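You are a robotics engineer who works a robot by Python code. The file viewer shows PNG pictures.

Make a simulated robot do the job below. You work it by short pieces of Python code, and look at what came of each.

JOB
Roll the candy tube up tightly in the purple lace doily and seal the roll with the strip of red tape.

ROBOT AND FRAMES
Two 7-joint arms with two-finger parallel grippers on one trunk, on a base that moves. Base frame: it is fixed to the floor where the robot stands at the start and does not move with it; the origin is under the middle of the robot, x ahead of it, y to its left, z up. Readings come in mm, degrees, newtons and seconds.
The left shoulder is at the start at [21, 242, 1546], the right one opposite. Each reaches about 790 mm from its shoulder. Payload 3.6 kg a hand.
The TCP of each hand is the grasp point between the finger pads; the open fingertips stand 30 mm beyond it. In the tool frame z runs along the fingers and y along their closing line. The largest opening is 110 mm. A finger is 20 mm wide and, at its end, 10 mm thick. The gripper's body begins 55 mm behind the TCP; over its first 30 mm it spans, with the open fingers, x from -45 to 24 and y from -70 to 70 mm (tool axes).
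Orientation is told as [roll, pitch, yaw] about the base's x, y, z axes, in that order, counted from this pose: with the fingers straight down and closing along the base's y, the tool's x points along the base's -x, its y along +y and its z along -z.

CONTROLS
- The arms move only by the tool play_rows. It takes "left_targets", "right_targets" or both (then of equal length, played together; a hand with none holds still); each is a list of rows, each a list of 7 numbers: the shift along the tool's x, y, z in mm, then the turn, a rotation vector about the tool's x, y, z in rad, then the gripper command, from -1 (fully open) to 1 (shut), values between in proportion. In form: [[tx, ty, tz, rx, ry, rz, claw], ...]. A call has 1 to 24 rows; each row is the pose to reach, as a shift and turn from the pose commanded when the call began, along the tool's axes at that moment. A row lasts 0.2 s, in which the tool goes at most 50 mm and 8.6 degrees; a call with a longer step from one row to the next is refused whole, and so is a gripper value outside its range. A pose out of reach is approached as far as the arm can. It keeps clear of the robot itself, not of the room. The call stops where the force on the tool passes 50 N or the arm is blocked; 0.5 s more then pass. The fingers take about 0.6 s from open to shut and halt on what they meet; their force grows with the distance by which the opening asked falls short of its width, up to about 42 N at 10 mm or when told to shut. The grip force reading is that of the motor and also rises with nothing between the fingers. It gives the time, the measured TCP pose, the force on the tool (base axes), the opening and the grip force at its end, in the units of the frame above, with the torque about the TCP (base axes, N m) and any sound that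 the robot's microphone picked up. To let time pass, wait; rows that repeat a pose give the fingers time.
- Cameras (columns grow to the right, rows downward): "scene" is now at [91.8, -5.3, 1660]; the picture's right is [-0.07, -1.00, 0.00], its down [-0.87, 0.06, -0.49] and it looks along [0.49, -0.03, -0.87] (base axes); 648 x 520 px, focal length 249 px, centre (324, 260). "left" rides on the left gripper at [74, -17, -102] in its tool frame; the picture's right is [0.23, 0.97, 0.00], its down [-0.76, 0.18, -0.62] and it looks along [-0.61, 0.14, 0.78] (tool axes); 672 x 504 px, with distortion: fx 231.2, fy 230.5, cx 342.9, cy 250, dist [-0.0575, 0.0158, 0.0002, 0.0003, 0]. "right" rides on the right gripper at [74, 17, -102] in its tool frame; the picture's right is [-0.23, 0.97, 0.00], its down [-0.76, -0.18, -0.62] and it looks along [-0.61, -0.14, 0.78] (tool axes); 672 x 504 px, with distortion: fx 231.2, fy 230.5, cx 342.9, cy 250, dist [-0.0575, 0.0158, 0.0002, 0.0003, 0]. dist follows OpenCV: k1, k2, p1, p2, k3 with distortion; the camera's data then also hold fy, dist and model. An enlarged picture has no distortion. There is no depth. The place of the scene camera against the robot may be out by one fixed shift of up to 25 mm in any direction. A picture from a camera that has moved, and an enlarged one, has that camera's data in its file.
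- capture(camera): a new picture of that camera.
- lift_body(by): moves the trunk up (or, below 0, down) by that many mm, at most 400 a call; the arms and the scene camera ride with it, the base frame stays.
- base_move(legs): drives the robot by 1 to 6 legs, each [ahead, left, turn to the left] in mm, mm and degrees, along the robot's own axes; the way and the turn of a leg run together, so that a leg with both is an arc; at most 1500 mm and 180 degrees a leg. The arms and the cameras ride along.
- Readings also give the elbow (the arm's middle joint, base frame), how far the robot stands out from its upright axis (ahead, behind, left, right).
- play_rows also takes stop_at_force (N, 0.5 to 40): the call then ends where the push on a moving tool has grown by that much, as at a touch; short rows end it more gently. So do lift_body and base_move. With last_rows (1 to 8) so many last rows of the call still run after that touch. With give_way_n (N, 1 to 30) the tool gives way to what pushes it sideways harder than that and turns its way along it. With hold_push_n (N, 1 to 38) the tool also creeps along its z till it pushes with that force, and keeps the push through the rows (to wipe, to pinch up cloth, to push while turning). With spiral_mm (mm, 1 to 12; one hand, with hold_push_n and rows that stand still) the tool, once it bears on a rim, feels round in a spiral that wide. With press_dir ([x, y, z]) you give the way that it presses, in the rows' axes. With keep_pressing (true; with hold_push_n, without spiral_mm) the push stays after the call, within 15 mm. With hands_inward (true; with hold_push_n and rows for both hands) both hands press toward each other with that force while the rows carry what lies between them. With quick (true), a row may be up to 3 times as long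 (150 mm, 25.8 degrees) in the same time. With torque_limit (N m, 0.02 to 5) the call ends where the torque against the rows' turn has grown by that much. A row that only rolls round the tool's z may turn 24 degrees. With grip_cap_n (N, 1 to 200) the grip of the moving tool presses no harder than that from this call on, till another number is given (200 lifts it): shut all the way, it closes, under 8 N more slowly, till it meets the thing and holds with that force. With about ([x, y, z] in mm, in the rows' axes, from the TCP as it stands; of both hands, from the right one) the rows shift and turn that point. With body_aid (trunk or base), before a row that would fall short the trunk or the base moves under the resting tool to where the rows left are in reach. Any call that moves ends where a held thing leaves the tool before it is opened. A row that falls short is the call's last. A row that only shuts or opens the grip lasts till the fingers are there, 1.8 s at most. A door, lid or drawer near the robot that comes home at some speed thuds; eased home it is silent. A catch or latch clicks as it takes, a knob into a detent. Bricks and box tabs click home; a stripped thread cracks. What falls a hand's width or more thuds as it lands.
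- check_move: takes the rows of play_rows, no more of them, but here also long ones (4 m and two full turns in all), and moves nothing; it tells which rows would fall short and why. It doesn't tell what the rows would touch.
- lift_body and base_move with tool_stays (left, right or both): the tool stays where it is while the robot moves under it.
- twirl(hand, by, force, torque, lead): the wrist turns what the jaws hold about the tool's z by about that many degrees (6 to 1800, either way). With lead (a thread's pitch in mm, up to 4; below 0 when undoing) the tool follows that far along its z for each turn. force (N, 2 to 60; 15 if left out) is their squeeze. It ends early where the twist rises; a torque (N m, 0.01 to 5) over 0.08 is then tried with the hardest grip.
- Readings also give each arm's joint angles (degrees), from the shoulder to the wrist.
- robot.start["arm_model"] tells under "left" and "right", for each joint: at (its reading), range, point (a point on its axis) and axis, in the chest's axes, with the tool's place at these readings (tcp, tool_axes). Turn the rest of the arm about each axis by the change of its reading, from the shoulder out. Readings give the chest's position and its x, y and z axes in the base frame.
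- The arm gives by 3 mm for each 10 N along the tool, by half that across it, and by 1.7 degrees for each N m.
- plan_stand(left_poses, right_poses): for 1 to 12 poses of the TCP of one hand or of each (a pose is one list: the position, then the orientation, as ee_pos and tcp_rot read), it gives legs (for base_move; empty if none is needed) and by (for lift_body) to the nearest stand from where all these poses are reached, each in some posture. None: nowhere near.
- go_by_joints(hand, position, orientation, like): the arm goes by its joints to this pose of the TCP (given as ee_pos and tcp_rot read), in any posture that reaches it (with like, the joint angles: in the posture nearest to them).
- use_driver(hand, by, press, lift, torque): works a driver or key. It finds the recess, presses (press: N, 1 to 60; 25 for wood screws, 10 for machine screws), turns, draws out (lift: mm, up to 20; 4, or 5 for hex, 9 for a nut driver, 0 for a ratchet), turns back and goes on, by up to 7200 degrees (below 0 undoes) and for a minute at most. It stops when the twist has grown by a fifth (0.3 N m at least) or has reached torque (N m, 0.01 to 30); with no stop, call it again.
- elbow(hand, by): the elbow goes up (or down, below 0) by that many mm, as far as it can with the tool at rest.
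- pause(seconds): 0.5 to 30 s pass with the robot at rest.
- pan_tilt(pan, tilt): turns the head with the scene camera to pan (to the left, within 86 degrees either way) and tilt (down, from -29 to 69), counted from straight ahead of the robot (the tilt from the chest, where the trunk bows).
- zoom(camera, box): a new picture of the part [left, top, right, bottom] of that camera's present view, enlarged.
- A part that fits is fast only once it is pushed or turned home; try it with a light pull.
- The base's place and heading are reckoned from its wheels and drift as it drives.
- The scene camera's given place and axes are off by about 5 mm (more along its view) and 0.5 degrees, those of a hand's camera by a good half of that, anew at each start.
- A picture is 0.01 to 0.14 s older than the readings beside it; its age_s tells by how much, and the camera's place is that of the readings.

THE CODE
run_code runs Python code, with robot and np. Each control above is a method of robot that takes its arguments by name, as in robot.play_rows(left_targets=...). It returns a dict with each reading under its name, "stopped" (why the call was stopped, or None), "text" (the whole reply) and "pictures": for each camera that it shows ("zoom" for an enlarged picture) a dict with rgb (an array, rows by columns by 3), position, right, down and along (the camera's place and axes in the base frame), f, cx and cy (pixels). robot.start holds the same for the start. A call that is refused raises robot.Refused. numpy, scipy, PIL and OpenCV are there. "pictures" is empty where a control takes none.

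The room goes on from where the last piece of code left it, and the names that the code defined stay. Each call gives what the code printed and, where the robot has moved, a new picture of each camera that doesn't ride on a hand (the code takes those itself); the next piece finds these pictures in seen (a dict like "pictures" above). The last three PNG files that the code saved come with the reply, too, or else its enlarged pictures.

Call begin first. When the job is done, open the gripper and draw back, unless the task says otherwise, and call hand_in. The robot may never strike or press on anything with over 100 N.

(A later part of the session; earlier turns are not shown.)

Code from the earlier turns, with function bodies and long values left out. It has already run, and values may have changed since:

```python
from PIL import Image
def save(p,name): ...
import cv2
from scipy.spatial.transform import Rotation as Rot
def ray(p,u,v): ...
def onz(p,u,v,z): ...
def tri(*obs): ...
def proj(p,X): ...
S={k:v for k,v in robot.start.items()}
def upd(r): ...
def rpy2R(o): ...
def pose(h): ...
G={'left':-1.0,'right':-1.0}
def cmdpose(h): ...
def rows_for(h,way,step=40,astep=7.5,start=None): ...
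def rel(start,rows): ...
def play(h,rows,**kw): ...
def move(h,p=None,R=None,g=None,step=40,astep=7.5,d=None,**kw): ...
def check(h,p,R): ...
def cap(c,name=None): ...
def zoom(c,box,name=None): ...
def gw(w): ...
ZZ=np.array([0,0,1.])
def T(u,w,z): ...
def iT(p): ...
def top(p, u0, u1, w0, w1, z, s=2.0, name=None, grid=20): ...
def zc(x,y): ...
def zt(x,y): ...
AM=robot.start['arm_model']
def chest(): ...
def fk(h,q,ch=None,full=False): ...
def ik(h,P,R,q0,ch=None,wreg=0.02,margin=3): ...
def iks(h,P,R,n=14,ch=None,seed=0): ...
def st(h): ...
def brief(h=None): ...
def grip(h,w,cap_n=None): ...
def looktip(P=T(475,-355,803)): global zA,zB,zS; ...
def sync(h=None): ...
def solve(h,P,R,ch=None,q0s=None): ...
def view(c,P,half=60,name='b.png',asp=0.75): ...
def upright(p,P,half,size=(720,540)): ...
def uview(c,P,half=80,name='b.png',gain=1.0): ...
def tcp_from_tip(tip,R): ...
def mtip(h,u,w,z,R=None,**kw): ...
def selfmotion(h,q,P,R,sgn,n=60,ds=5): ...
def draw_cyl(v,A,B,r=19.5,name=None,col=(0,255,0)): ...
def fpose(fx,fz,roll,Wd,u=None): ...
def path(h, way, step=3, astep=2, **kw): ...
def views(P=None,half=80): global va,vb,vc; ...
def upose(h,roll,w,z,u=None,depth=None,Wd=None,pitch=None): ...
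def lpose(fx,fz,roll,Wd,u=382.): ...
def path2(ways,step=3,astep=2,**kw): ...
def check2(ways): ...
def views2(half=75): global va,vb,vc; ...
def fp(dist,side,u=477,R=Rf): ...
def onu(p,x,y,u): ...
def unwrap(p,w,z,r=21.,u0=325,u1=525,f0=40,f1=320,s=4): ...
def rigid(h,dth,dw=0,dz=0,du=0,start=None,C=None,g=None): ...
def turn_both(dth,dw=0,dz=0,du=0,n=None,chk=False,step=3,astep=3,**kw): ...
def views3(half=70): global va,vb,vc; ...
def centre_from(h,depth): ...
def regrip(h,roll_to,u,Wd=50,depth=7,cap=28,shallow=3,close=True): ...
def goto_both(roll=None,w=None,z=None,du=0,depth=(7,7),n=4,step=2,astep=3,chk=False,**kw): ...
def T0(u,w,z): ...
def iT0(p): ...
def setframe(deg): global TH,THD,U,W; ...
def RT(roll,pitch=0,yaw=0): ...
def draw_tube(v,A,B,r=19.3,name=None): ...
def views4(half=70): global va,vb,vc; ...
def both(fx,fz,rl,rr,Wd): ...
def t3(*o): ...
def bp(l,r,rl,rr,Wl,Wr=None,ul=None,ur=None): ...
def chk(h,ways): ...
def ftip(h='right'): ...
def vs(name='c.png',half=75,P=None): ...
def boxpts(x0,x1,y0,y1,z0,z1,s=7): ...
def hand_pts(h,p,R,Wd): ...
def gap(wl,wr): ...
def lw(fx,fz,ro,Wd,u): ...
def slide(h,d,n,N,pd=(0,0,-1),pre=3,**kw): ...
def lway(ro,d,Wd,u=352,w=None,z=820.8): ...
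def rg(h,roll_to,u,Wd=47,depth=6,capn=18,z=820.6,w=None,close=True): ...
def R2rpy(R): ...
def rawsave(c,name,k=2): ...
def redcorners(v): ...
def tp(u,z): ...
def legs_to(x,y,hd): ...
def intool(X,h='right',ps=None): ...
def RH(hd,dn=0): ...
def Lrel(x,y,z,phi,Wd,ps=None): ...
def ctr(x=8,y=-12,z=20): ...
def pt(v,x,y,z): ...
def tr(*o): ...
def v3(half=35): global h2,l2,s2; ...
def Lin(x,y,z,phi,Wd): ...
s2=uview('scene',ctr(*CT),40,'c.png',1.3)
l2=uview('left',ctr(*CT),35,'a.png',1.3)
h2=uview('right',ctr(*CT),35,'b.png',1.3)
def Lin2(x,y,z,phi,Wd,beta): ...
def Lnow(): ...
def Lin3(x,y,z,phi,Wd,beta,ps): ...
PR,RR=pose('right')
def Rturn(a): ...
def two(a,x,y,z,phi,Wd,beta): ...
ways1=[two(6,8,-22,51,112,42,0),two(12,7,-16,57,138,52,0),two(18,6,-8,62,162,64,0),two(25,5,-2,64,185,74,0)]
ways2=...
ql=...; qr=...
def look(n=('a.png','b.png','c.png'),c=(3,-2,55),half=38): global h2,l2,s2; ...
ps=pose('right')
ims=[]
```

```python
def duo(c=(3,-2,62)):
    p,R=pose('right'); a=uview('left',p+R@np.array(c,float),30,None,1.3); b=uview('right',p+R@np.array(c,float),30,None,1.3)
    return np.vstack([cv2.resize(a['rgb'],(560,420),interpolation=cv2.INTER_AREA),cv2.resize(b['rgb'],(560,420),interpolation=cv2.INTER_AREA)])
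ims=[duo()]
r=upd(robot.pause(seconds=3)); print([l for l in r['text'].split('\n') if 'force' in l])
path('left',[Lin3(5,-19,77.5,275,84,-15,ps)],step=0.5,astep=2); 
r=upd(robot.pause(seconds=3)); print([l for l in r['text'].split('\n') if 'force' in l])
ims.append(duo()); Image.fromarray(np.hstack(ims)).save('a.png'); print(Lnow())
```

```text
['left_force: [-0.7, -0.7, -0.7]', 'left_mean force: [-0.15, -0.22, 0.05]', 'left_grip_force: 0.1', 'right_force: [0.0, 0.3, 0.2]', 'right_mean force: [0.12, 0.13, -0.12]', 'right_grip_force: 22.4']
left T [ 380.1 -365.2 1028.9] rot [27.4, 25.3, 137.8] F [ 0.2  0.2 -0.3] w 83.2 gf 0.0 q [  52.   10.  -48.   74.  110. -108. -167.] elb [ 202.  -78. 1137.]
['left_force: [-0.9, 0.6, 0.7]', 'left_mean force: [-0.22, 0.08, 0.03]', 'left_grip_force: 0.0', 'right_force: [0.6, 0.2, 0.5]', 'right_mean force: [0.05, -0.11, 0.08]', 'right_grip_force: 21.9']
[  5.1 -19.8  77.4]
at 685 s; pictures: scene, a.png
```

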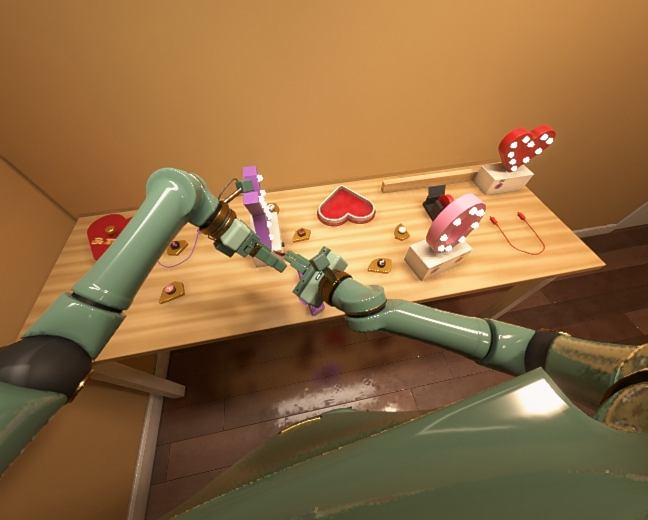

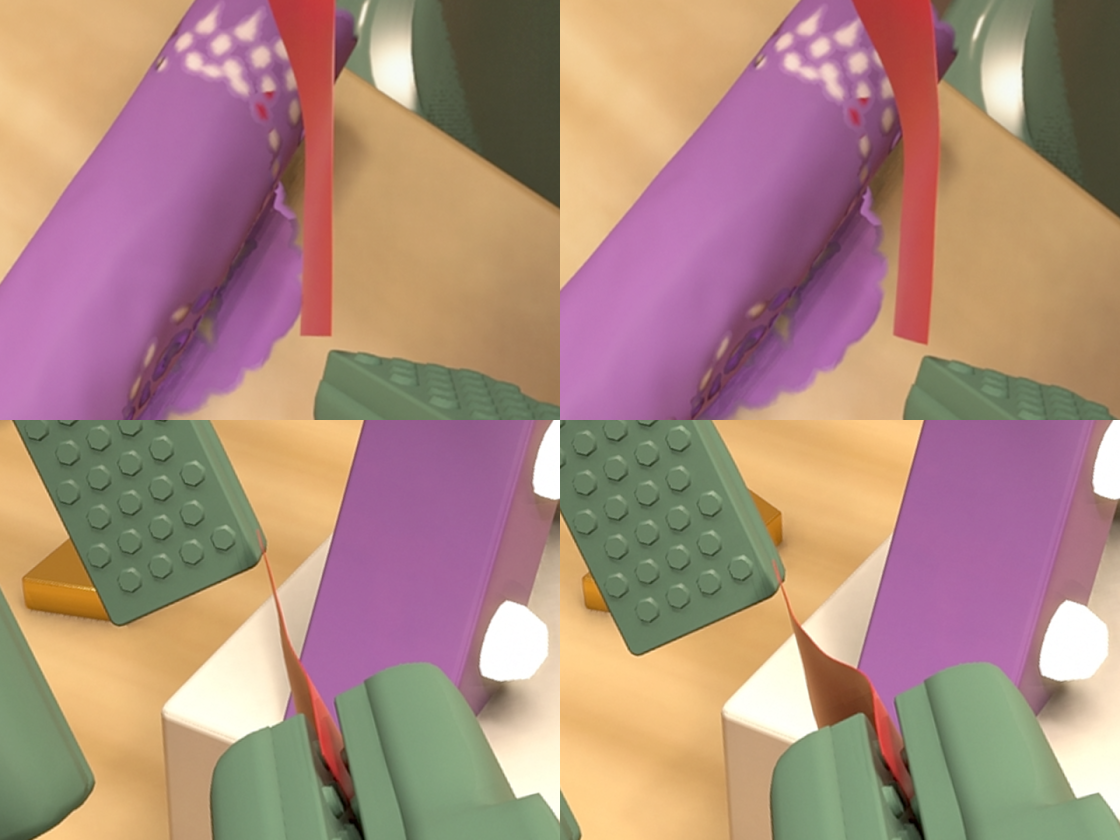

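```python
def meanF(sec=2):
    r=upd(robot.pause(seconds=sec)); R=pose('right')[1]
    return (R.T@(np.array(r['right_mean force'])-np.array(r['left_mean force']))/2).round(2)
def redinfo():
    p,R=pose('right'); b=uview('right',p+R@np.array([3,-2,45.]),40,None,1.0)
    im=b['rgb'].astype(int); m=(im[...,0]>90)&(im[...,1]<0.36*im[...,0])&(im[...,2]<0.4*im[...,0])
    ys,xs=np.nonzero(m); return (int(m.sum()),int(xs.min()),int(ys.min())) if m.any() else None
path('left',[Lin3(6,-10,78,275,84,-15,ps)],step=0.6,astep=2); print(Lnow(),meanF(),redinfo())
ims=[]
for z_ in(79,79.7,80.4,81.1):
    p,R,g=Lin3(6,-10,z_,275,84,-15,ps)
    play('left',rows_for('left',[(p,R,g)],0.2,2)); print(z_,Lnow(),meanF(3),redinfo()); ims.append(cv2.resize(duo(),(400,600),interpolation=cv2.INTER_AREA))
Image.fromarray(np.hstack(ims)).save('a.png')
```

```text
left T [ 383.8 -370.4 1033.5] rot [27.5, 25.3, 137.7] F [-0.7  0.1  0. ] w 83.2 gf 0.0 q [  53.    9.  -48.   73.  110. -108. -167.] elb [ 209.  -87. 1143.]
[  6.8 -12.2  77.4] [-0.02 -0.2  -0.05] (3763, 330, 116)
79 [  6.8 -12.   80.2] [-0.01  0.04 -0.04] (11078, 236, 252)
79.7 [  7.2 -12.3  80.5] [-0.1   0.1   0.15] (11235, 235, 251)
80.4 [  5.7 -11.6  80.8] [ 0.03 -0.03  0.04] (11101, 236, 252)
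81.1 [  4.3 -11.   80.9] [ 0.07  0.06 -0.08] (11030, 235, 251)
at 707 s; pictures: scene, a.png
```

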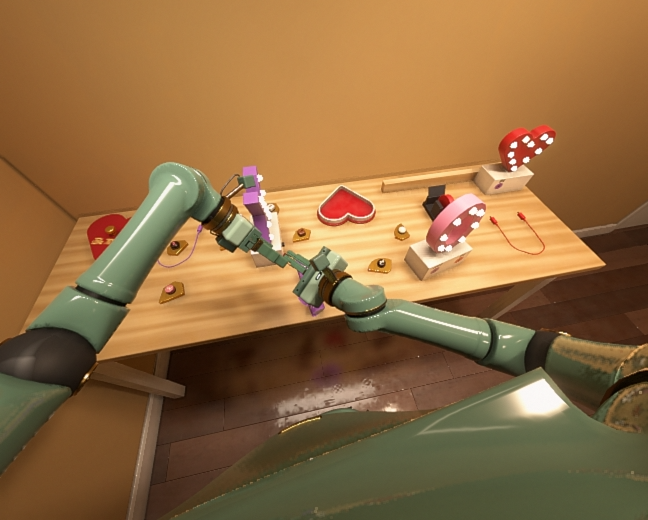

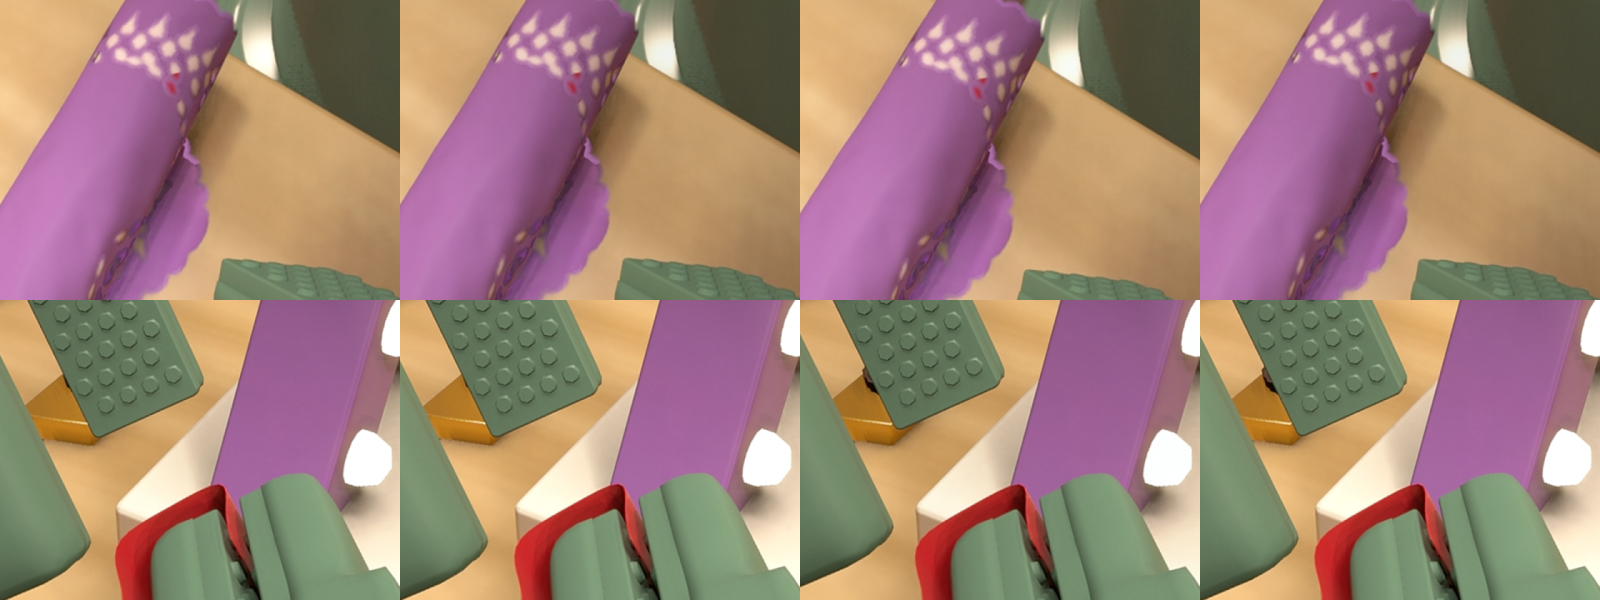

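```python
sync(); ps=pose('right'); PR,RR=ps
way=[Lin3(45,-15,80,265,84,-10,ps),Lin3(70,-30,70,215,70,0,ps),Lin3(75,-40,45,150,50,0,ps),Lin3(75,-35,25,85,34,0,ps),Lin3(60,-10,15,25,24,0,ps),Lin3(55,-8,14,0,24,0,ps)]
print([gap(w_,(PR,RR,1.0)) for w_ in way])
path('left',way,step=12,astep=6); upd(robot.pause(seconds=0.5))
look(c=(5,-12,18),half=26)
```

```text
[49.6, 60.8, 69.2, 66.1, 50.0, 45.0]
left T [ 354.6 -360.5 1074.3] rot [-25.6, 13.7, 46.7] F [-0.6 -1.   0.3] w 24.3 gf 0.1 q [ 69.  25. -75.  98. 103. -83. 122.] elb [ 230.   -9. 1214.]
at 719 s; pictures: scene, a.png, b.png, c.png
```

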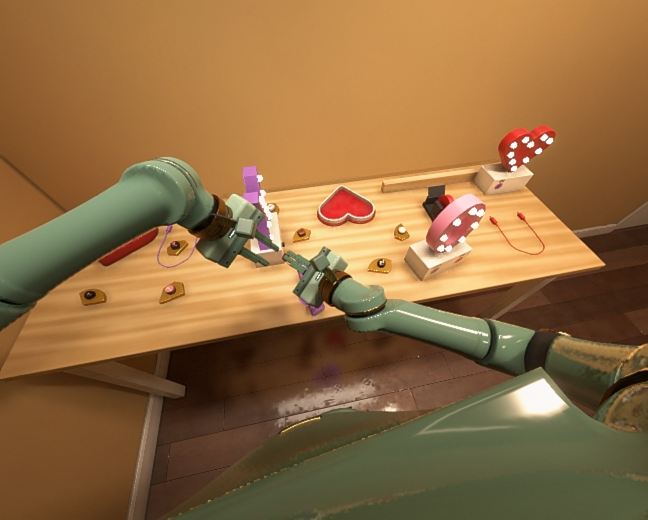

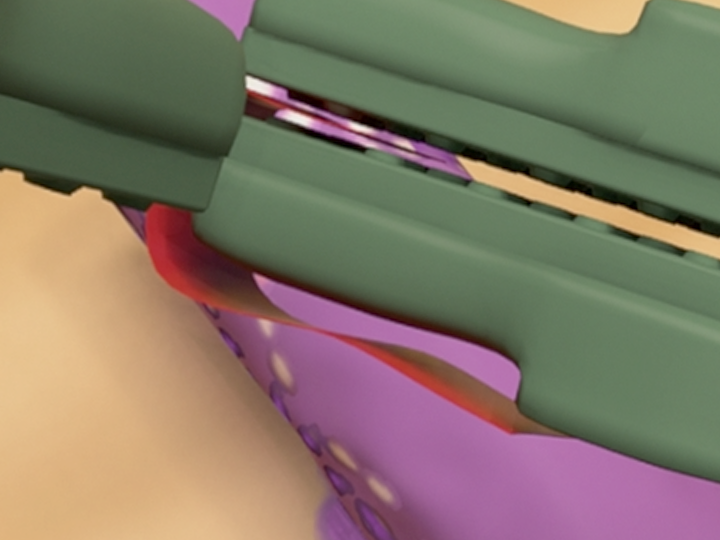

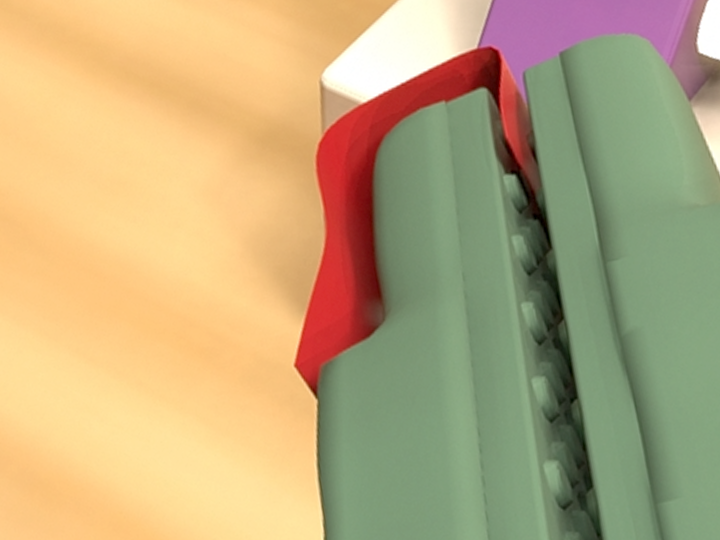

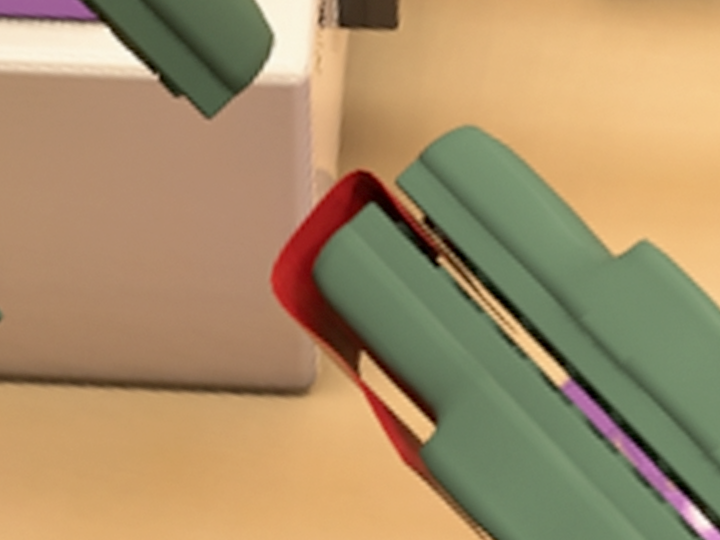

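```python
PR,RR=pose('right')
print('tipcorner');tr((h2,525,73),(l2,243,30)); tr((h2,525,73),(s2,396,183))
print('A');tr((h2,295,366),(l2,512,433)); tr((h2,295,366),(s2,405,463))
for px in[(295,366),(325,240),(317,160),(350,113)]:
    o,d=ray(h2,*px); print(px)
    for t in np.arange(116,150,5): X=o+d*t; print('  ',intool(X),proj(l2,X)[0].round())
print([pt(l2,*q) for q in[(10,0.9,30),(10,-0.9,30),(10,-14,6),(10,-9,20)]])
```

```text
tipcorner
[ 7.5  2.6 31.8] [0.6, 0.6]
[13.4  0.7 17.2] [4.4, 4.4]
A
[  8.4 -17.2   2.8] [2.1, 2.1]
[  9.3 -17.6  -4.1] [5.2, 5.2]
(295, 366)
   [ 14.1 -12.3  -5.5] [619. 368.]
   [ 11.5 -13.7  -1.4] [569. 370.]
   [  9.  -15.    2.7] [520. 372.]
   [  6.4 -16.3   6.7] [474. 374.]
   [  3.9 -17.6  10.8] [429. 376.]
   [  1.3 -19.   14.9] [386. 378.]
   [ -1.2 -20.3  19. ] [345. 379.]
(325, 240)
   [19.  -8.  -1.4] [560. 280.]
   [16.6 -9.2  2.9] [507. 280.]
   [ 14.3 -10.3   7.1] [457. 281.]
   [ 12.  -11.4  11.4] [408. 281.]
   [  9.6 -12.6  15.7] [362. 281.]
   [  7.3 -13.7  20. ] [317. 282.]
   [  5.  -14.8  24.2] [274. 282.]
(317, 160)
   [22.9 -6.7  1. ] [514. 243.]
   [20.7 -7.7  5.4] [459. 243.]
   [18.6 -8.8  9.7] [407. 242.]
   [16.4 -9.9 14.1] [357. 242.]
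   [ 14.3 -11.   18.5] [308. 242.]
   [ 12.1 -12.1  22.9] [262. 241.]
   [  9.9 -13.1  27.2] [217. 241.]
(350, 113)
   [24.3 -3.8  2.3] [502. 193.]
   [22.2 -4.8  6.7] [447. 191.]
   [20.1 -5.7 11.2] [394. 189.]
   [18.  -6.7 15.6] [343. 188.]
   [15.9 -7.6 20. ] [294. 187.]
   [13.8 -8.6 24.5] [247. 185.]
   [11.7 -9.6 28.9] [202. 184.]
[array([243.,  44.]), array([236.,  68.]), array([476., 342.]), array([322., 215.])]
at 719 s; pictures: none, as the robot has not moved
```

```python
setframe(13)
c0,Rc0=chest(); b0=np.array(S['robot x, y, heading'])
def chest_at(u,w,hd,dz=0):
    Q=Rot.from_euler('z',13+hd-b0[2],degrees=True).as_matrix()
    return (T(u,w,0)+Q@(c0-np.array([b0[0],b0[1],0]))+ZZ*dz,Q@Rc0)
def seq(h,poses,q0,ch,tag=''):
    q=np.array(q0,float);rg=np.array(AM[h]['range']);out=[]
    for w_ in poses:
        q,e=ik(h,w_[0],w_[1],q,ch);pts=fk(h,q,ch,full=True)[2]
        m=np.minimum(q-rg[:,0],rg[:,1]-q)
        out.append(f"{q.round().astype(int).tolist()} e{e:.0f} m{m.min():.0f}@{m.argmin()+1} elb{iT(pts[3]).round().astype(int).tolist()} wr{iT(pts[5]).round().astype(int).tolist()}")
    print(tag);print('\n'.join('  '+o for o in out));return q
ch=chest_at(-30,-490,10,-60)
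for r_,psi in[(45,0),(45,-35),(60,-45),(60,-70)]:
    R=RT(r_,0,psi);ps=(T(450,-420,985)-30*R[:,2],R)
    seq('right',[ps],[40,25,-40,90,90,-80,70],ch,f'R {r_},{psi} x_R={iT(R[:,0]).round(2)}')
    for q7 in(150,):
        seq('left',[Lin3(5,0,64,180,24,90,ps),Lin3(5,0,64,180,24,45,ps),Lin3(5,0,64,180,24,0,ps),Lin3(8,-16,57,135,24,0,ps),Lin3(10,-26,44,90,24,0,ps),Lin3(10,-27,30,45,24,15,ps),Lin3(10,-14,18,0,24,35,ps)],[45,15,-50,90,80,-100,-10],ch,'L')
```

```text
R 45,0 x_R=[-1. -0.  0.]
  [44, 24, -43, 96, 96, -86, 81] e0 m47@2 elb[274, -792, 1062] wr[450, -576, 1141]
L
  [47, 13, -37, 74, 108, -104, -32] e0 m36@2 elb[186, -152, 1065] wr[457, -240, 1117]
  [13, 8, -25, 112, 49, -70, -32] e0 m31@2 elb[43, -197, 968] wr[298, -280, 1077]
  [-13, -20, -18, 103, -54, -4, -12] e0 m3@2 elb[-63, -366, 982] wr[225, -387, 970]
  [-9, -11, -27, 99, -88, -17, 81] e0 m12@2 elb[-57, -322, 966] wr[222, -400, 955]
  [-7, -10, -31, 96, -92, -22, 134] e0 m13@2 elb[-51, -318, 965] wr[220, -420, 948]
  [-7, -20, -21, 80, -4, 34, 53] e0 m3@2 elb[-36, -362, 979] wr[231, -439, 897]
  [15, -20, -47, 52, 28, 92, 47] e0 m3@2 elb[66, -355, 993] wr[267, -535, 887]
R 45,-35 x_R=[-0.82  0.41  0.41]
  [45, 25, -45, 96, 96, -84, 115] e0 m48@4 elb[277, -795, 1066] wr[450, -576, 1141]
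L
  [73, -8, -48, 11, 136, -135, -44] e30 m9@4 elb[268, -255, 1182] wr[545, -266, 1101]
  [38, 11, -28, 86, 95, -102, -29] e0 m34@2 elb[154, -161, 1032] wr[420, -239, 1118]
  [6, 2, -22, 114, 35, -60, -38] e0 m25@2 elb[8, -238, 958] wr[273, -298, 1059]
  [-2, -15, -12, 115, 37, -65, -13] e0 m8@2 elb[-18, -326, 967] wr[259, -307, 1048]
  [-6, -20, -11, 116, 35, -65, 26] e0 m3@2 elb[-33, -357, 977] wr[247, -323, 1045]
  [-12, -20, -12, 111, 50, -42, 44] e0 m3@2 elb[-61, -362, 980] wr[227, -340, 996]
  [-13, -20, -28, 101, 82, 14, 20] e0 m3@2 elb[-67, -371, 985] wr[214, -441, 981]
R 60,-45 x_R=[-0.71  0.35  0.61]
  [36, 26, -38, 95, 102, -72, 107] e0 m49@2 elb[245, -807, 1039] wr[450, -611, 1095]
L
  [75, -11, -54, 11, 139, -146, -28] e51 m9@4 elb[270, -274, 1195] wr[549, -302, 1126]
  [52, 10, -40, 78, 103, -117, -17] e0 m33@2 elb[205, -164, 1082] wr[459, -279, 1162]
  [24, 16, -38, 115, 42, -81, -16] e0 m29@4 elb[86, -152, 994] wr[299, -307, 1113]
  [12, 3, -26, 117, 38, -86, 13] e0 m26@2 elb[42, -229, 965] wr[284, -311, 1102]
  [3, -16, -16, 119, 32, -89, 40] e0 m7@2 elb[9, -329, 970] wr[269, -325, 1097]
  [-7, -20, -12, 117, 37, -65, 60] e0 m3@2 elb[-37, -358, 977] wr[241, -327, 1049]
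  [-14, -20, -27, 109, -26, -22, 132] e0 m3@2 elb[-70, -371, 985] wr[214, -419, 1011]
R 60,-70 x_R=[-0.34  0.47  0.81]
  [37, 27, -40, 95, 103, -70, 132] e0 m40@7 elb[248, -812, 1044] wr[450, -611, 1095]
L
  [74, -12, -64, 10, 161, -161, -15] e115 m3@6 elb[265, -285, 1183] wr[541, -320, 1102]
  [76, -6, -67, 19, 139, -127, -37] e0 m17@2 elb[271, -249, 1193] wr[552, -291, 1140]
  [46, 21, -47, 99, 82, -92, -14] e0 m44@2 elb[166, -115, 1064] wr[384, -283, 1155]
  [42, 21, -44, 104, 80, -96, 32] e0 m40@4 elb[151, -117, 1049] wr[365, -283, 1151]
  [38, 19, -42, 108, 79, -100, 80] e0 m36@4 elb[140, -128, 1035] wr[347, -294, 1151]
  [21, 12, -30, 115, 65, -89, 110] e0 m29@4 elb[75, -172, 984] wr[304, -288, 1117]
  [1, -11, -28, 120, 16, -74, 138] e0 m12@2 elb[-6, -314, 965] wr[246, -370, 1096]
at 719 s; pictures: none, as the robot has not moved
```

```python
uc,wc=440.,-415.; lane=uc+21
def tipP(u,w,z,R,Wd=0): return (T(u,w,z)-30*R[:,2],R,gw(Wd) if Wd>0 else 1.0)
for (bu,bw,hd,dz) in[(-30,-490,10,-60),(-20,-520,10,-80)]:
    ch=chest_at(bu,bw,hd,dz); print('=====',bu,bw,hd,dz)
    seq('left',[tipP(439,-396,814,RT(0,0,y)) for y in(7.5,-90,-180)]+[tipP(uc,wc,814,RT(r,0,-180)) for r in(20,-25)],[45,0,-50,80,70,-110,90],ch,'turn')
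    La=tipP(lane-5,wc+5,841,RT(-15,0,-90),8); Ra=tipP(lane,wc-27,853,RT(55,0,0))
    seq('left',[La],[45,15,-50,90,80,-100,-10],ch,'anchor L'); seq('right',[Ra,tipP(lane,wc,880,RT(10,0,0)),tipP(lane,wc-24,826,RT(35,0,0))],[44,24,-43,96,96,-86,81],ch,'R'); print(gap(La,Ra))
    seq('left',[upose('left',r,wc,820,u=lane-20,depth=6,Wd=40) for r in(0,15,30,-20)],[44,-2,-91,85,21,-106,125],ch,'hold')
for rl in(28,0,-15):
    print(rl,[gap(upose('left',rl,wc,820,u=lane-20,depth=6,Wd=40),w_) for w_ in(tipP(lane,wc,880,RT(10,0,0)),tipP(lane,wc,880,RT(0,15,0)),tipP(lane,wc-24,826,RT(35,0,0)),tipP(lane,wc-24,826,RT(20,15,0)))])
```

```text
===== -30 -490 10 -60
turn
  [47, -2, -54, 60, 69, -110, 79] e0 m21@2 elb[197, -239, 1056] wr[439, -396, 1034]
  [51, 0, -63, 60, 75, -106, -16] e0 m23@2 elb[207, -226, 1069] wr[439, -396, 1034]
  [54, 2, -68, 60, 79, -103, -105] e0 m25@2 elb[215, -219, 1079] wr[439, -396, 1034]
  [58, -17, -76, 36, 72, -110, -99] e0 m6@2 elb[225, -317, 1107] wr[440, -490, 1021]
  [46, 7, -54, 62, 85, -89, -126] e0 m30@2 elb[186, -190, 1051] wr[440, -322, 1013]
anchor L
  [50, 3, -53, 61, 81, -101, -26] e0 m26@2 elb[205, -210, 1068] wr[456, -353, 1054]
R
  [29, 19, -34, 75, 99, -72, 41] e0 m42@2 elb[217, -776, 1010] wr[461, -622, 979]
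  [52, 7, -56, 72, 83, -109, 94] e0 m30@2 elb[295, -690, 1075] wr[461, -453, 1097]
  [35, 16, -42, 75, 82, -81, 62] e0 m39@2 elb[241, -753, 1022] wr[461, -565, 1006]
20.0
hold
  [51, 14, -98, 90, 19, -82, 116] e0 m37@2 elb[183, -157, 1059] wr[272, -415, 963]
  [50, 8, -99, 85, 23, -95, 111] e0 m31@2 elb[187, -192, 1052] wr[272, -452, 958]
  [48, 1, -99, 76, 26, -106, 106] e0 m24@2 elb[187, -230, 1046] wr[272, -487, 944]
  [47, 22, -94, 93, 6, -60, 122] e0 m45@2 elb[157, -120, 1053] wr[272, -366, 954]
===== -20 -520 10 -80
turn
  [45, 4, -52, 70, 74, -118, 84] e0 m27@2 elb[197, -237, 1029] wr[439, -396, 1034]
  [49, 6, -60, 70, 79, -113, -12] e0 m29@2 elb[207, -223, 1042] wr[439, -396, 1034]
  [52, 8, -65, 70, 81, -110, -102] e0 m31@2 elb[214, -215, 1052] wr[439, -396, 1034]
  [56, -7, -73, 55, 77, -123, -90] e0 m16@2 elb[233, -294, 1070] wr[440, -490, 1021]
  [43, 12, -49, 71, 87, -97, -123] e0 m35@2 elb[180, -196, 1023] wr[440, -322, 1013]
anchor L
  [49, 9, -53, 71, 86, -106, -22] e0 m32@2 elb[206, -208, 1045] wr[456, -353, 1054]
R
  [30, 18, -37, 79, 95, -70, 48] e0 m41@2 elb[231, -798, 991] wr[461, -622, 979]
  [55, 4, -59, 72, 85, -110, 99] e0 m27@2 elb[313, -701, 1070] wr[461, -453, 1097]
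  [38, 15, -46, 78, 81, -81, 69] e0 m38@2 elb[260, -774, 1009] wr[461, -565, 1006]
20.0
hold
  [52, 21, -97, 99, 20, -84, 116] e0 m44@2 elb[185, -153, 1048] wr[272, -415, 963]
  [51, 14, -97, 94, 25, -99, 111] e0 m37@2 elb[192, -186, 1038] wr[272, -452, 958]
  [49, 8, -98, 87, 27, -111, 106] e0 m31@2 elb[194, -221, 1029] wr[272, -487, 944]
  [48, 28, -92, 101, 8, -61, 120] e0 m43@4 elb[155, -117, 1044] wr[272, -366, 954]
28 [33.0, 34.4, 2.8, 10.2]
0 [33.1, 44.1, 3.7, 4.1]
-15 [30.8, 39.3, 3.8, 5.0]
at 719 s; pictures: none, as the robot has not moved
```

```python
sync()
wl=[(T(380,-250,1110),RT(-25,0,10),gw(60)),(T(380,-170,1120),RT(-20,0,7),gw(60))]
path('left',wl,step=25,astep=6)
g=G['right']
wr=[(T(400,-440,1040),RT(38,0,187),g),(T(400,-450,1070),RT(30,0,140),g),(T(400,-450,1100),RT(25,0,90),g),(T(400,-450,1130),RT(25,0,45),g),(T(400,-450,1150),RT(30,0,0),g)]
rows=rows_for('right',wr,40,15); chk('right',rows[:24])
path('right',wr,step=25,astep=6)
tgt=T(-20,-510,0); L=legs_to(tgt[0],tgt[1],23); print(L)
r=upd(robot.base_move(legs=L)); print(r['stopped'],S['robot x, y, heading'])
r=upd(robot.lift_body(by=-70)); print(r['stopped'],S['chest position']); sync(); brief()
r=upd(robot.pan_tilt(pan=0,tilt=58))
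```

```text
left T [ 378.4 -168.5 1122.2] rot [-19.9, 2.3, 19.8] F [-1.5  0.6 -0.9] w 60.4 gf 0.1 q [ 75.  43. -72. 106. 121. -99.  91.] elb [ 184.  109. 1260.]
right hand would fall short: row 17, 18 (row 17: joint 7 at its end (1 is at the shoulder); short by 1.0 mm and 38.0 degrees; another posture of the arm reaches the last pose; with body_aid the robot looks for a place from which the rows are in reach)
right T [ 400.6 -449.8 1151.4] rot [29.9, 0.0, 13.2] F [-0.  -0.5 -0.2] w 1.8 gf 21.7 q [ 76.  51. -71. 114. 119. -85.  90.] elb [ 260. -796. 1272.]
[[0, 0, 3.3999999999999986], [-4.628262708416189, -150.48193097169786, 0]]
None [100.1, -496.9, 22.8]
None [127.6, -487.0, 1258.2]
left T [ 389.7 -296.1 1053.5] rot [-19.8, 2.2, 23.2] F [ 0.1  0.4 -0.3] w 60.4 gf 0.1 q [ 85.  46. -82. 110. 122. -91.  90.] elb [ 189.  -22. 1219.]
right T [ 428.1 -575.5 1081.9] rot [29.9, 0.0, 16.5] F [-0.2  0.1 -0.4] w 1.8 gf 21.3 q [ 80.  53. -74. 117. 119. -83.  91.] elb [ 315. -933. 1212.]
at 737 s; pictures: scene
```

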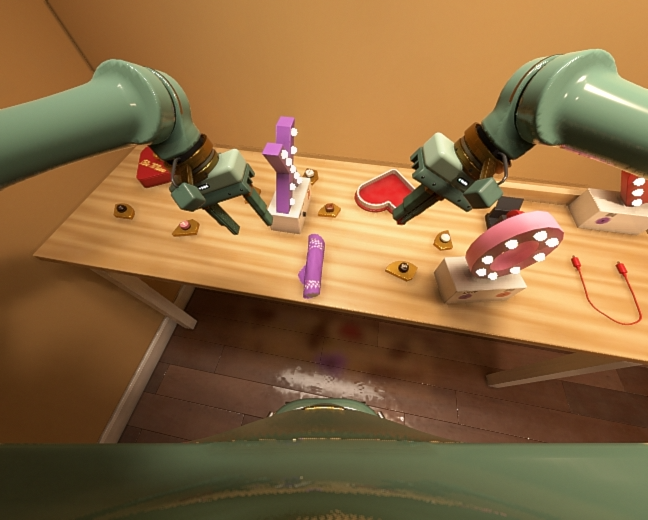

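```python
vc=uview('scene',T(439,-396,820),130,'c.png',1.15)
path('left',[(T(410,-360,1010),RT(-8,0,7.5),gw(60)),(T(435,-396,930),RT(0,0,7.5),gw(60))],step=25,astep=5)
upd(robot.pause(seconds=0.5))
pl=cap('left'); top(pl,320,560,-500,-300,820,3.0,'a.png'); top(vc,320,560,-500,-300,820,3.0,'b.png');
```

```text
left T [ 436.6 -397.6  929.8] rot [0.1, 0.2, 20.5] F [-0.7 -0.9  0.2] w 60.4 gf 0.1 q [ 81.  14. -96.  85. 106. -96.  98.] elb [ 281. -161. 1180.]
at 740 s; pictures: scene, c.png, a.png, b.png
```

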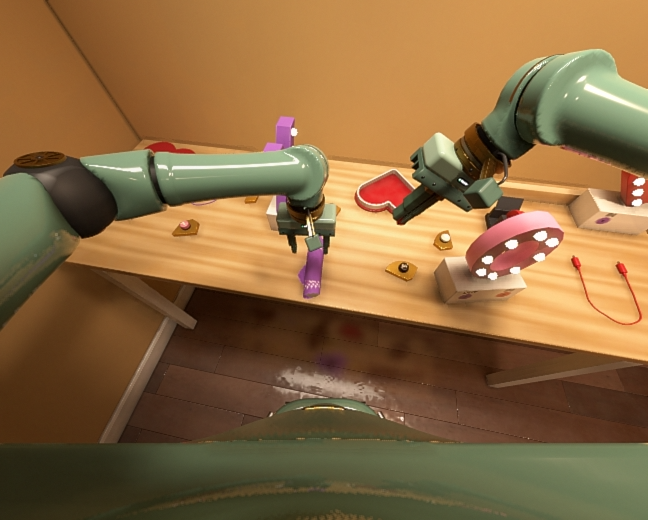

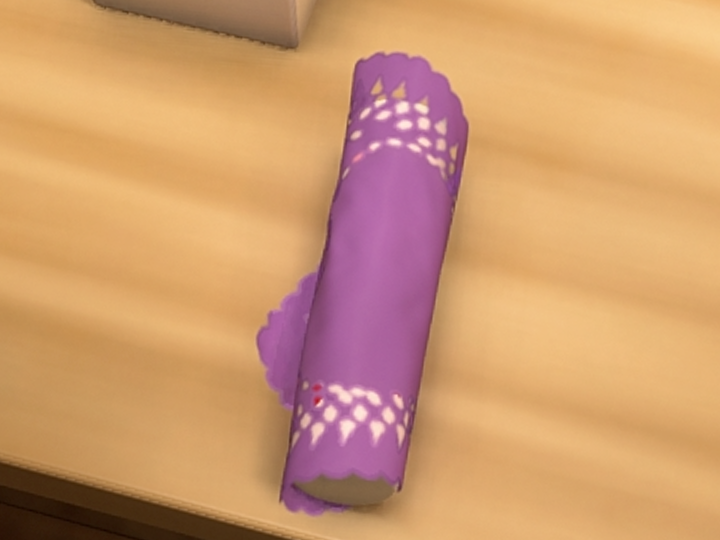

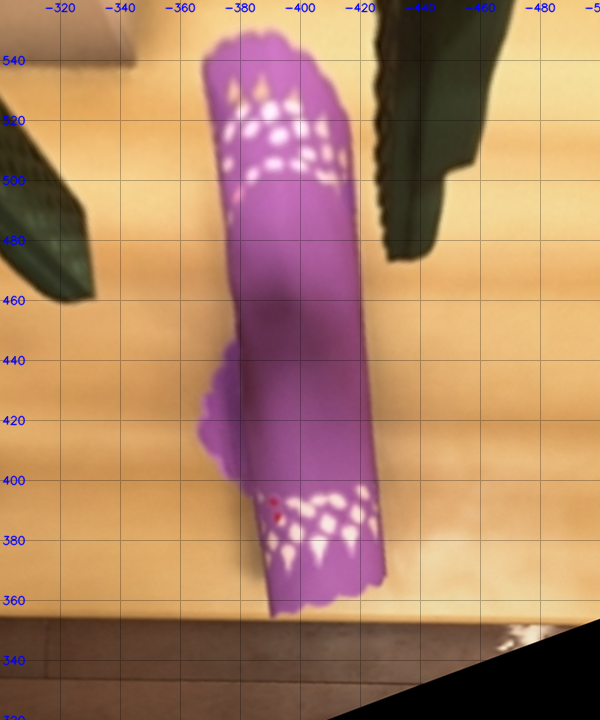

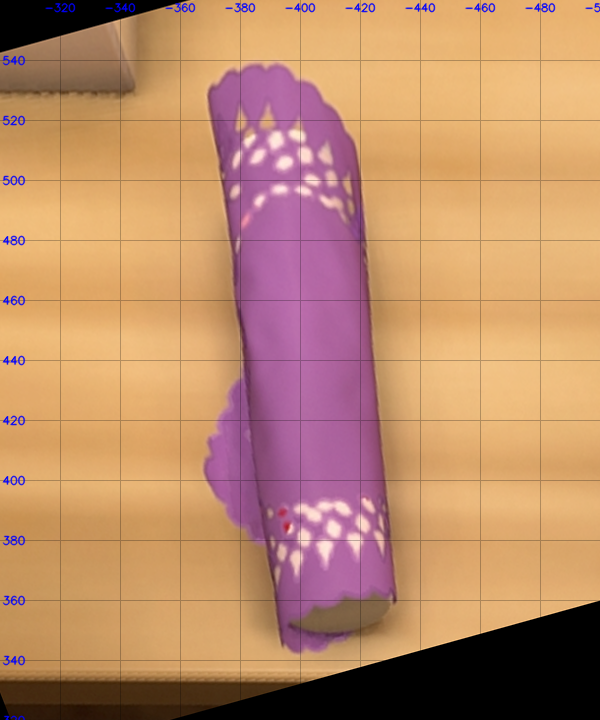

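```python
Rg=RT(0,0,5.5)
path('left',[tipP(436,-402.3,852,Rg,52)],step=12,astep=4)
p,R,g=tipP(436,-402.3,814.5,Rg,50)
move('left',p,R,g,step=3,stop_at_force=4); sync('left')
vl=uview('left',T(425,-402,820),70,'a.png',1.1)
grip('left',0,22); upd(robot.pause(seconds=0.8)); sync('left'); st('left')
vl=uview('left',T(425,-402,820),70,'b.png',1.1)
```

```text
left T [ 435.2 -402.   882.2] rot [0.4, 0.1, 18.5] F [-0.4  0.6  0.4] w 51.8 gf 0.1 q [ 76.  12. -97.  79. 100. -91.  93.] elb [ 275. -173. 1148.]
left T [ 436.1 -402.6  845.5] rot [0.4, 0.2, 18.5] F [-0.1 -0.3  0.1] w 49.4 gf 0.0 q [ 72.  10. -97.  74.  96. -88.  89.] elb [ 269. -183. 1130.]
left T [ 435.8 -402.9  845.8] rot [-0.2, 0.1, 18.6] F [ 0.6 -0.8  0. ] w 40.1 gf 20.8 q [ 71.  11. -97.  74.  96. -87.  89.] elb [ 270. -184. 1126.]
left T [ 435.8 -402.9  845.8] rot [-0.2, 0.1, 18.6] F [ 0.6 -0.1 -0.4] w 40.1 gf 20.9 q [ 71.  11. -97.  74.  96. -87.  89.] elb [ 270. -184. 1126.]
at 747 s; pictures: scene, a.png, b.png
```

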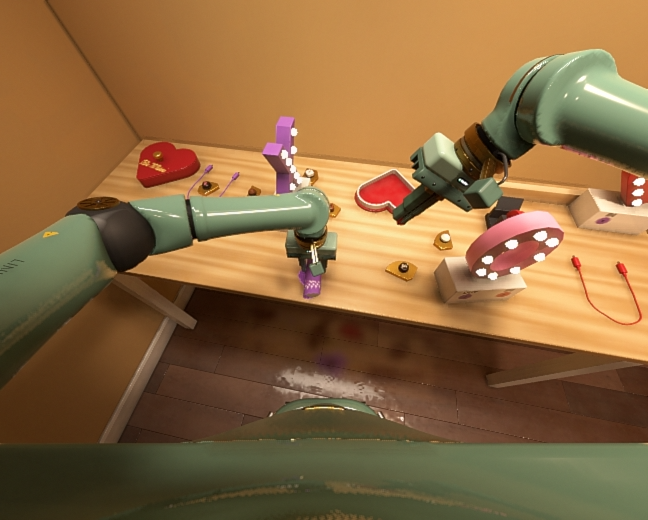

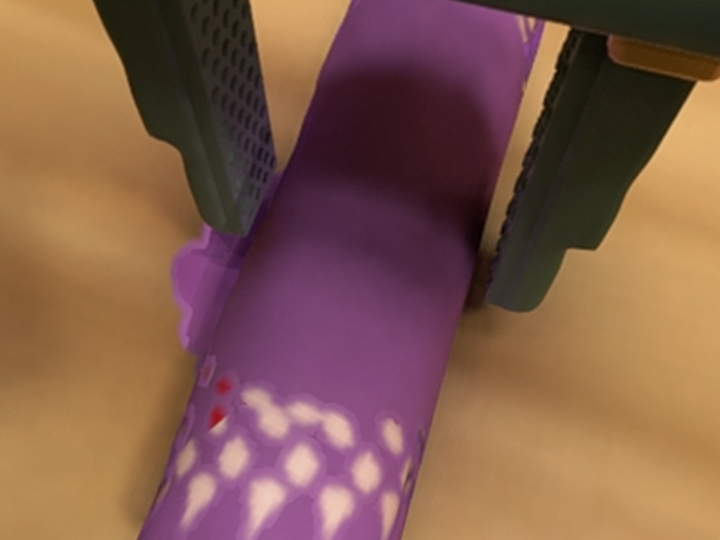

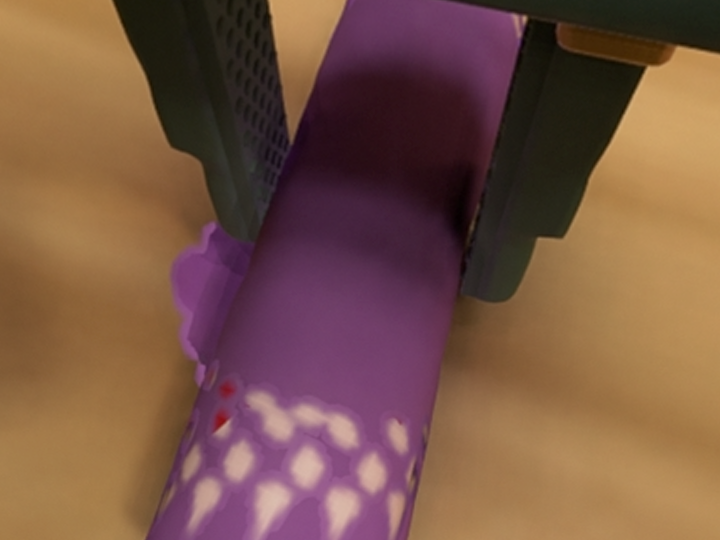

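```python
zt=815.8+2
way=[tipP(438,-410,zt,RT(0,0,5.5)),tipP(445,-428,zt,RT(0,0,-10))]+[tipP(445,-428,zt,RT(0,0,y)) for y in(-50,-90)]
path('left',way,step=4,astep=3.5)
v_=uview('scene',T(440,-425,820),130,'b.png',1.15)
way=[tipP(445,-428,zt,RT(0,0,-135)),tipP(442,-426,zt,RT(0,0,-180))]
path('left',way,step=4,astep=3.5)
p,R,g=tipP(442,-426,814,RT(0,0,-180))
move('left',p,R,g,step=0.7,stop_at_force=3); sync('left')
vl=uview('left',T(455,-426,820),70,'a.png',1.1); vc=uview('scene',T(440,-425,820),130,'c.png',1.15)
```

```text
left T [ 444.7 -425.5  846.5] rot [-0.1, 0.3, -77.0] F [ 0.1 -0.2 -1. ] w 39.9 gf 19.9 q [ 69.   6. -92.  68.  94. -91.  -6.] elb [ 270. -213. 1118.]
left T [ 440.7 -422.9  845.8] rot [-0.3, 0.2, -167.1] F [ 0.2  0.1 -1.3] w 39.9 gf 20.6 q [ 68.   7. -92.  70.  93. -92. -96.] elb [ 265. -206. 1116.]
STOP stopped in row 6 (left hand): the force on the tool changed by as much as was asked; the commanded pose now lies on the row's line, as far along as the tool got
left T [ 441.6 -424.9  845.4] rot [-0.3, 0.2, -167.0] F [1.2 0.8 1. ] w 39.9 gf 20.5 q [ 68.   6. -92.  70.  93. -92. -96.] elb [ 266. -209. 1112.]
at 761 s; pictures: scene, b.png, a.png, c.png
```

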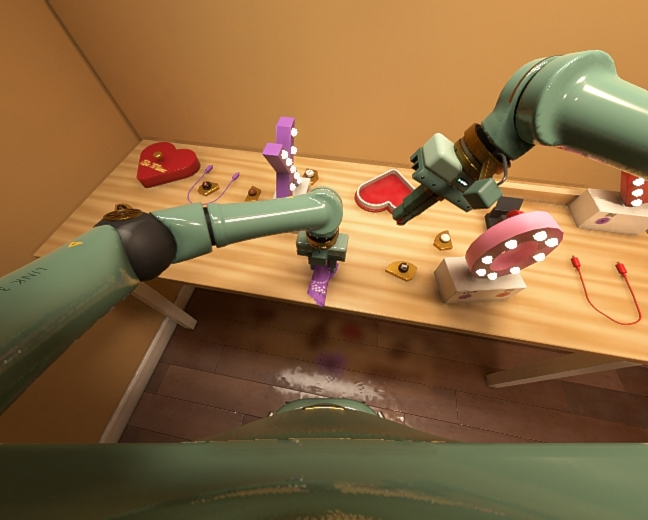

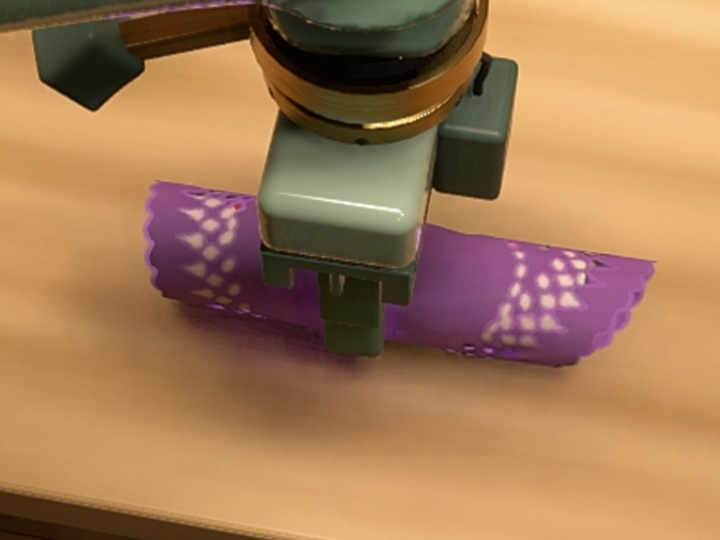

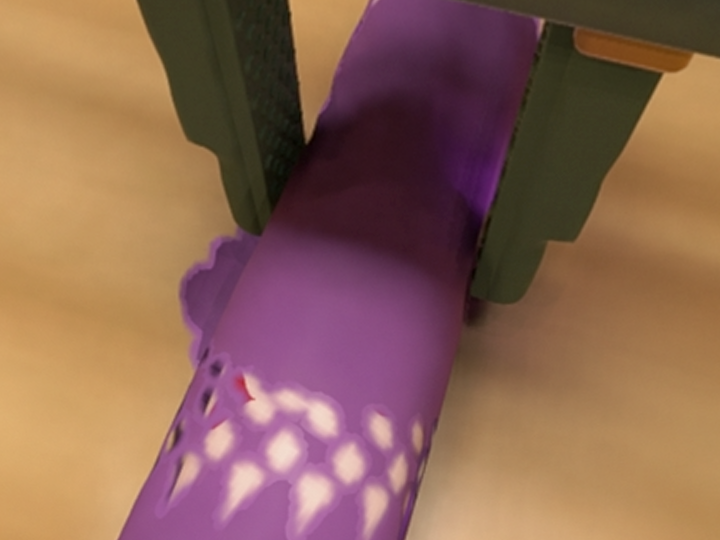

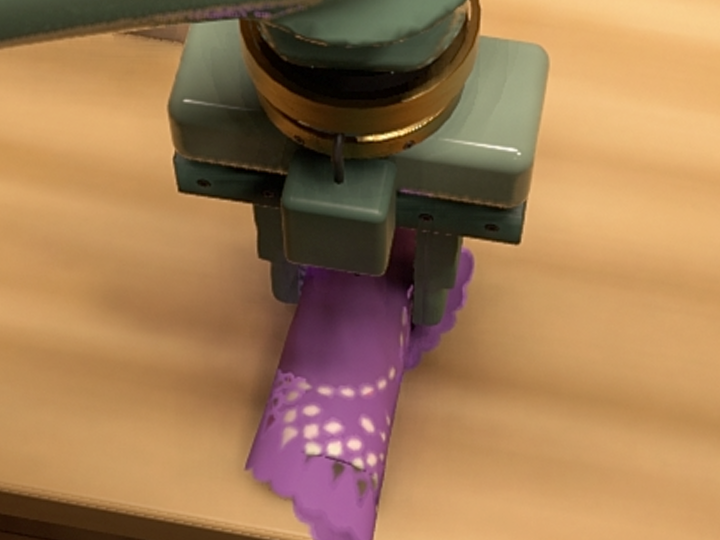

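```python
a=uview('scene',T(442,-425,820),110,'a.png',1.2)
b=uview('left',T(460,-425,820),70,'b.png',1.2)
c=uview('right',T(460,-440,820),90,'c.png',1.2)
brief()
```

```text
left T [ 441.6 -424.9  845.4] rot [-0.3, 0.2, -167.0] F [1.2 0.8 1. ] w 39.9 gf 20.5 q [ 68.   6. -92.  70.  93. -92. -96.] elb [ 266. -209. 1112.]
right T [ 428.8 -573.5 1080.3] rot [29.9, 0.1, 16.5] F [-0.2 -0.8  1.3] w 1.8 gf 21.9 q [ 80.  53. -74. 117. 119. -83.  91.] elb [ 317. -933. 1210.]
at 761 s; pictures: a.png, b.png, c.png
```

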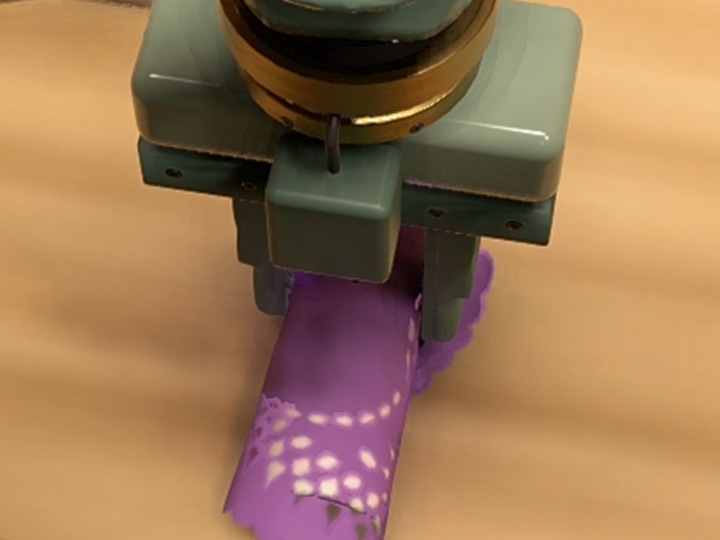

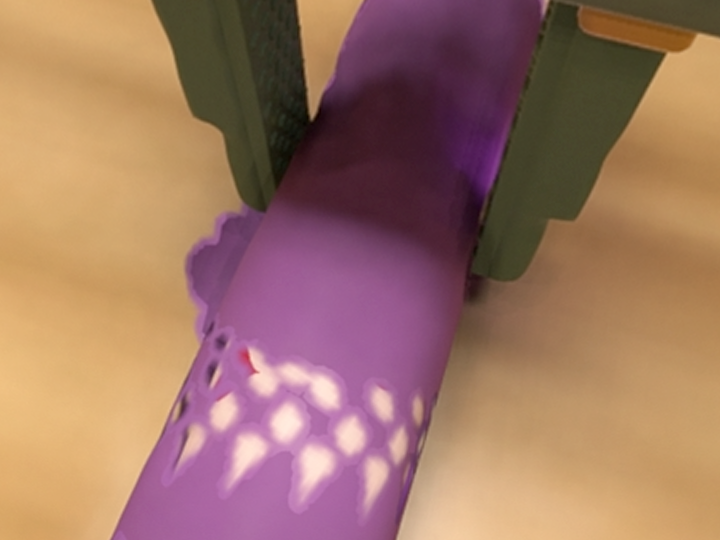

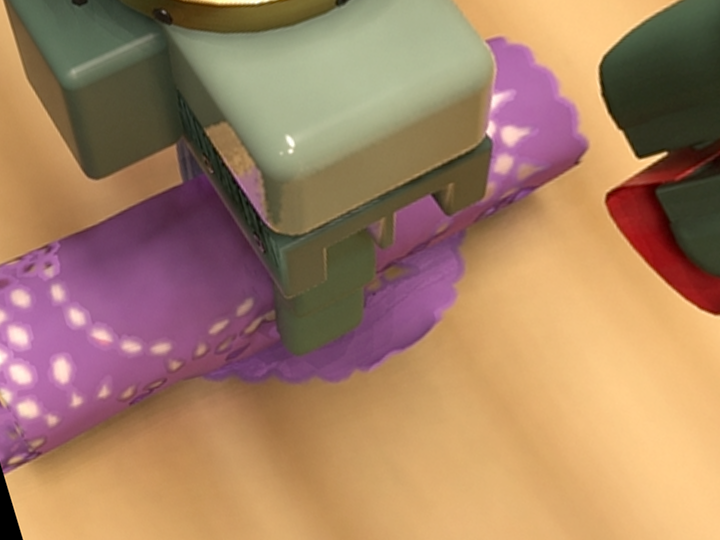

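```python
sync()
p,R=pose('left'); c0=iT(p+25*R[:,2]); print(c0, np.round(np.degrees(Rot.from_matrix(RT(0,0,-180).T@R).as_rotvec()),1))
def vp(roll,w,z,Wd=0,depth=5,u=c0[0]):
    R=RT(roll,0,-180); tip=T(u,w,z)+R[:,2]*depth
    return (tip-30*R[:,2],R,gw(Wd) if Wd>0 else 1.0)
ways=[vp(-a,c0[1]+np.radians(a)*20.5,c0[2]) for a in (5,10,15,20)]
chk('left',ways)
path('left',ways,step=2,astep=2); brief('left')
a=uview('scene',T(442,-425,820),110,'a.png',1.2)
c=uview('right',T(460,-440,820),90,'c.png',1.2)
```

```text
[ 441.71638536 -424.80511977  820.400495  ] [ 0.3  0.2 -0. ]
every row is in reach
left T [ 443.4 -409.   844.7] rot [19.8, -0.1, -167.1] F [-0.  -0.2 -0.8] w 40.4 gf 21.0 q [  61.   17.  -81.   74.   96.  -77. -115.] elb [ 239. -156. 1088.]
left T [ 443.4 -409.   844.7] rot [19.8, -0.1, -167.1] F [-0.  -0.2 -0.8] w 40.4 gf 21.0 q [  61.   17.  -81.   74.   96.  -77. -115.] elb [ 239. -156. 1088.]
at 764 s; pictures: scene, a.png, c.png
```

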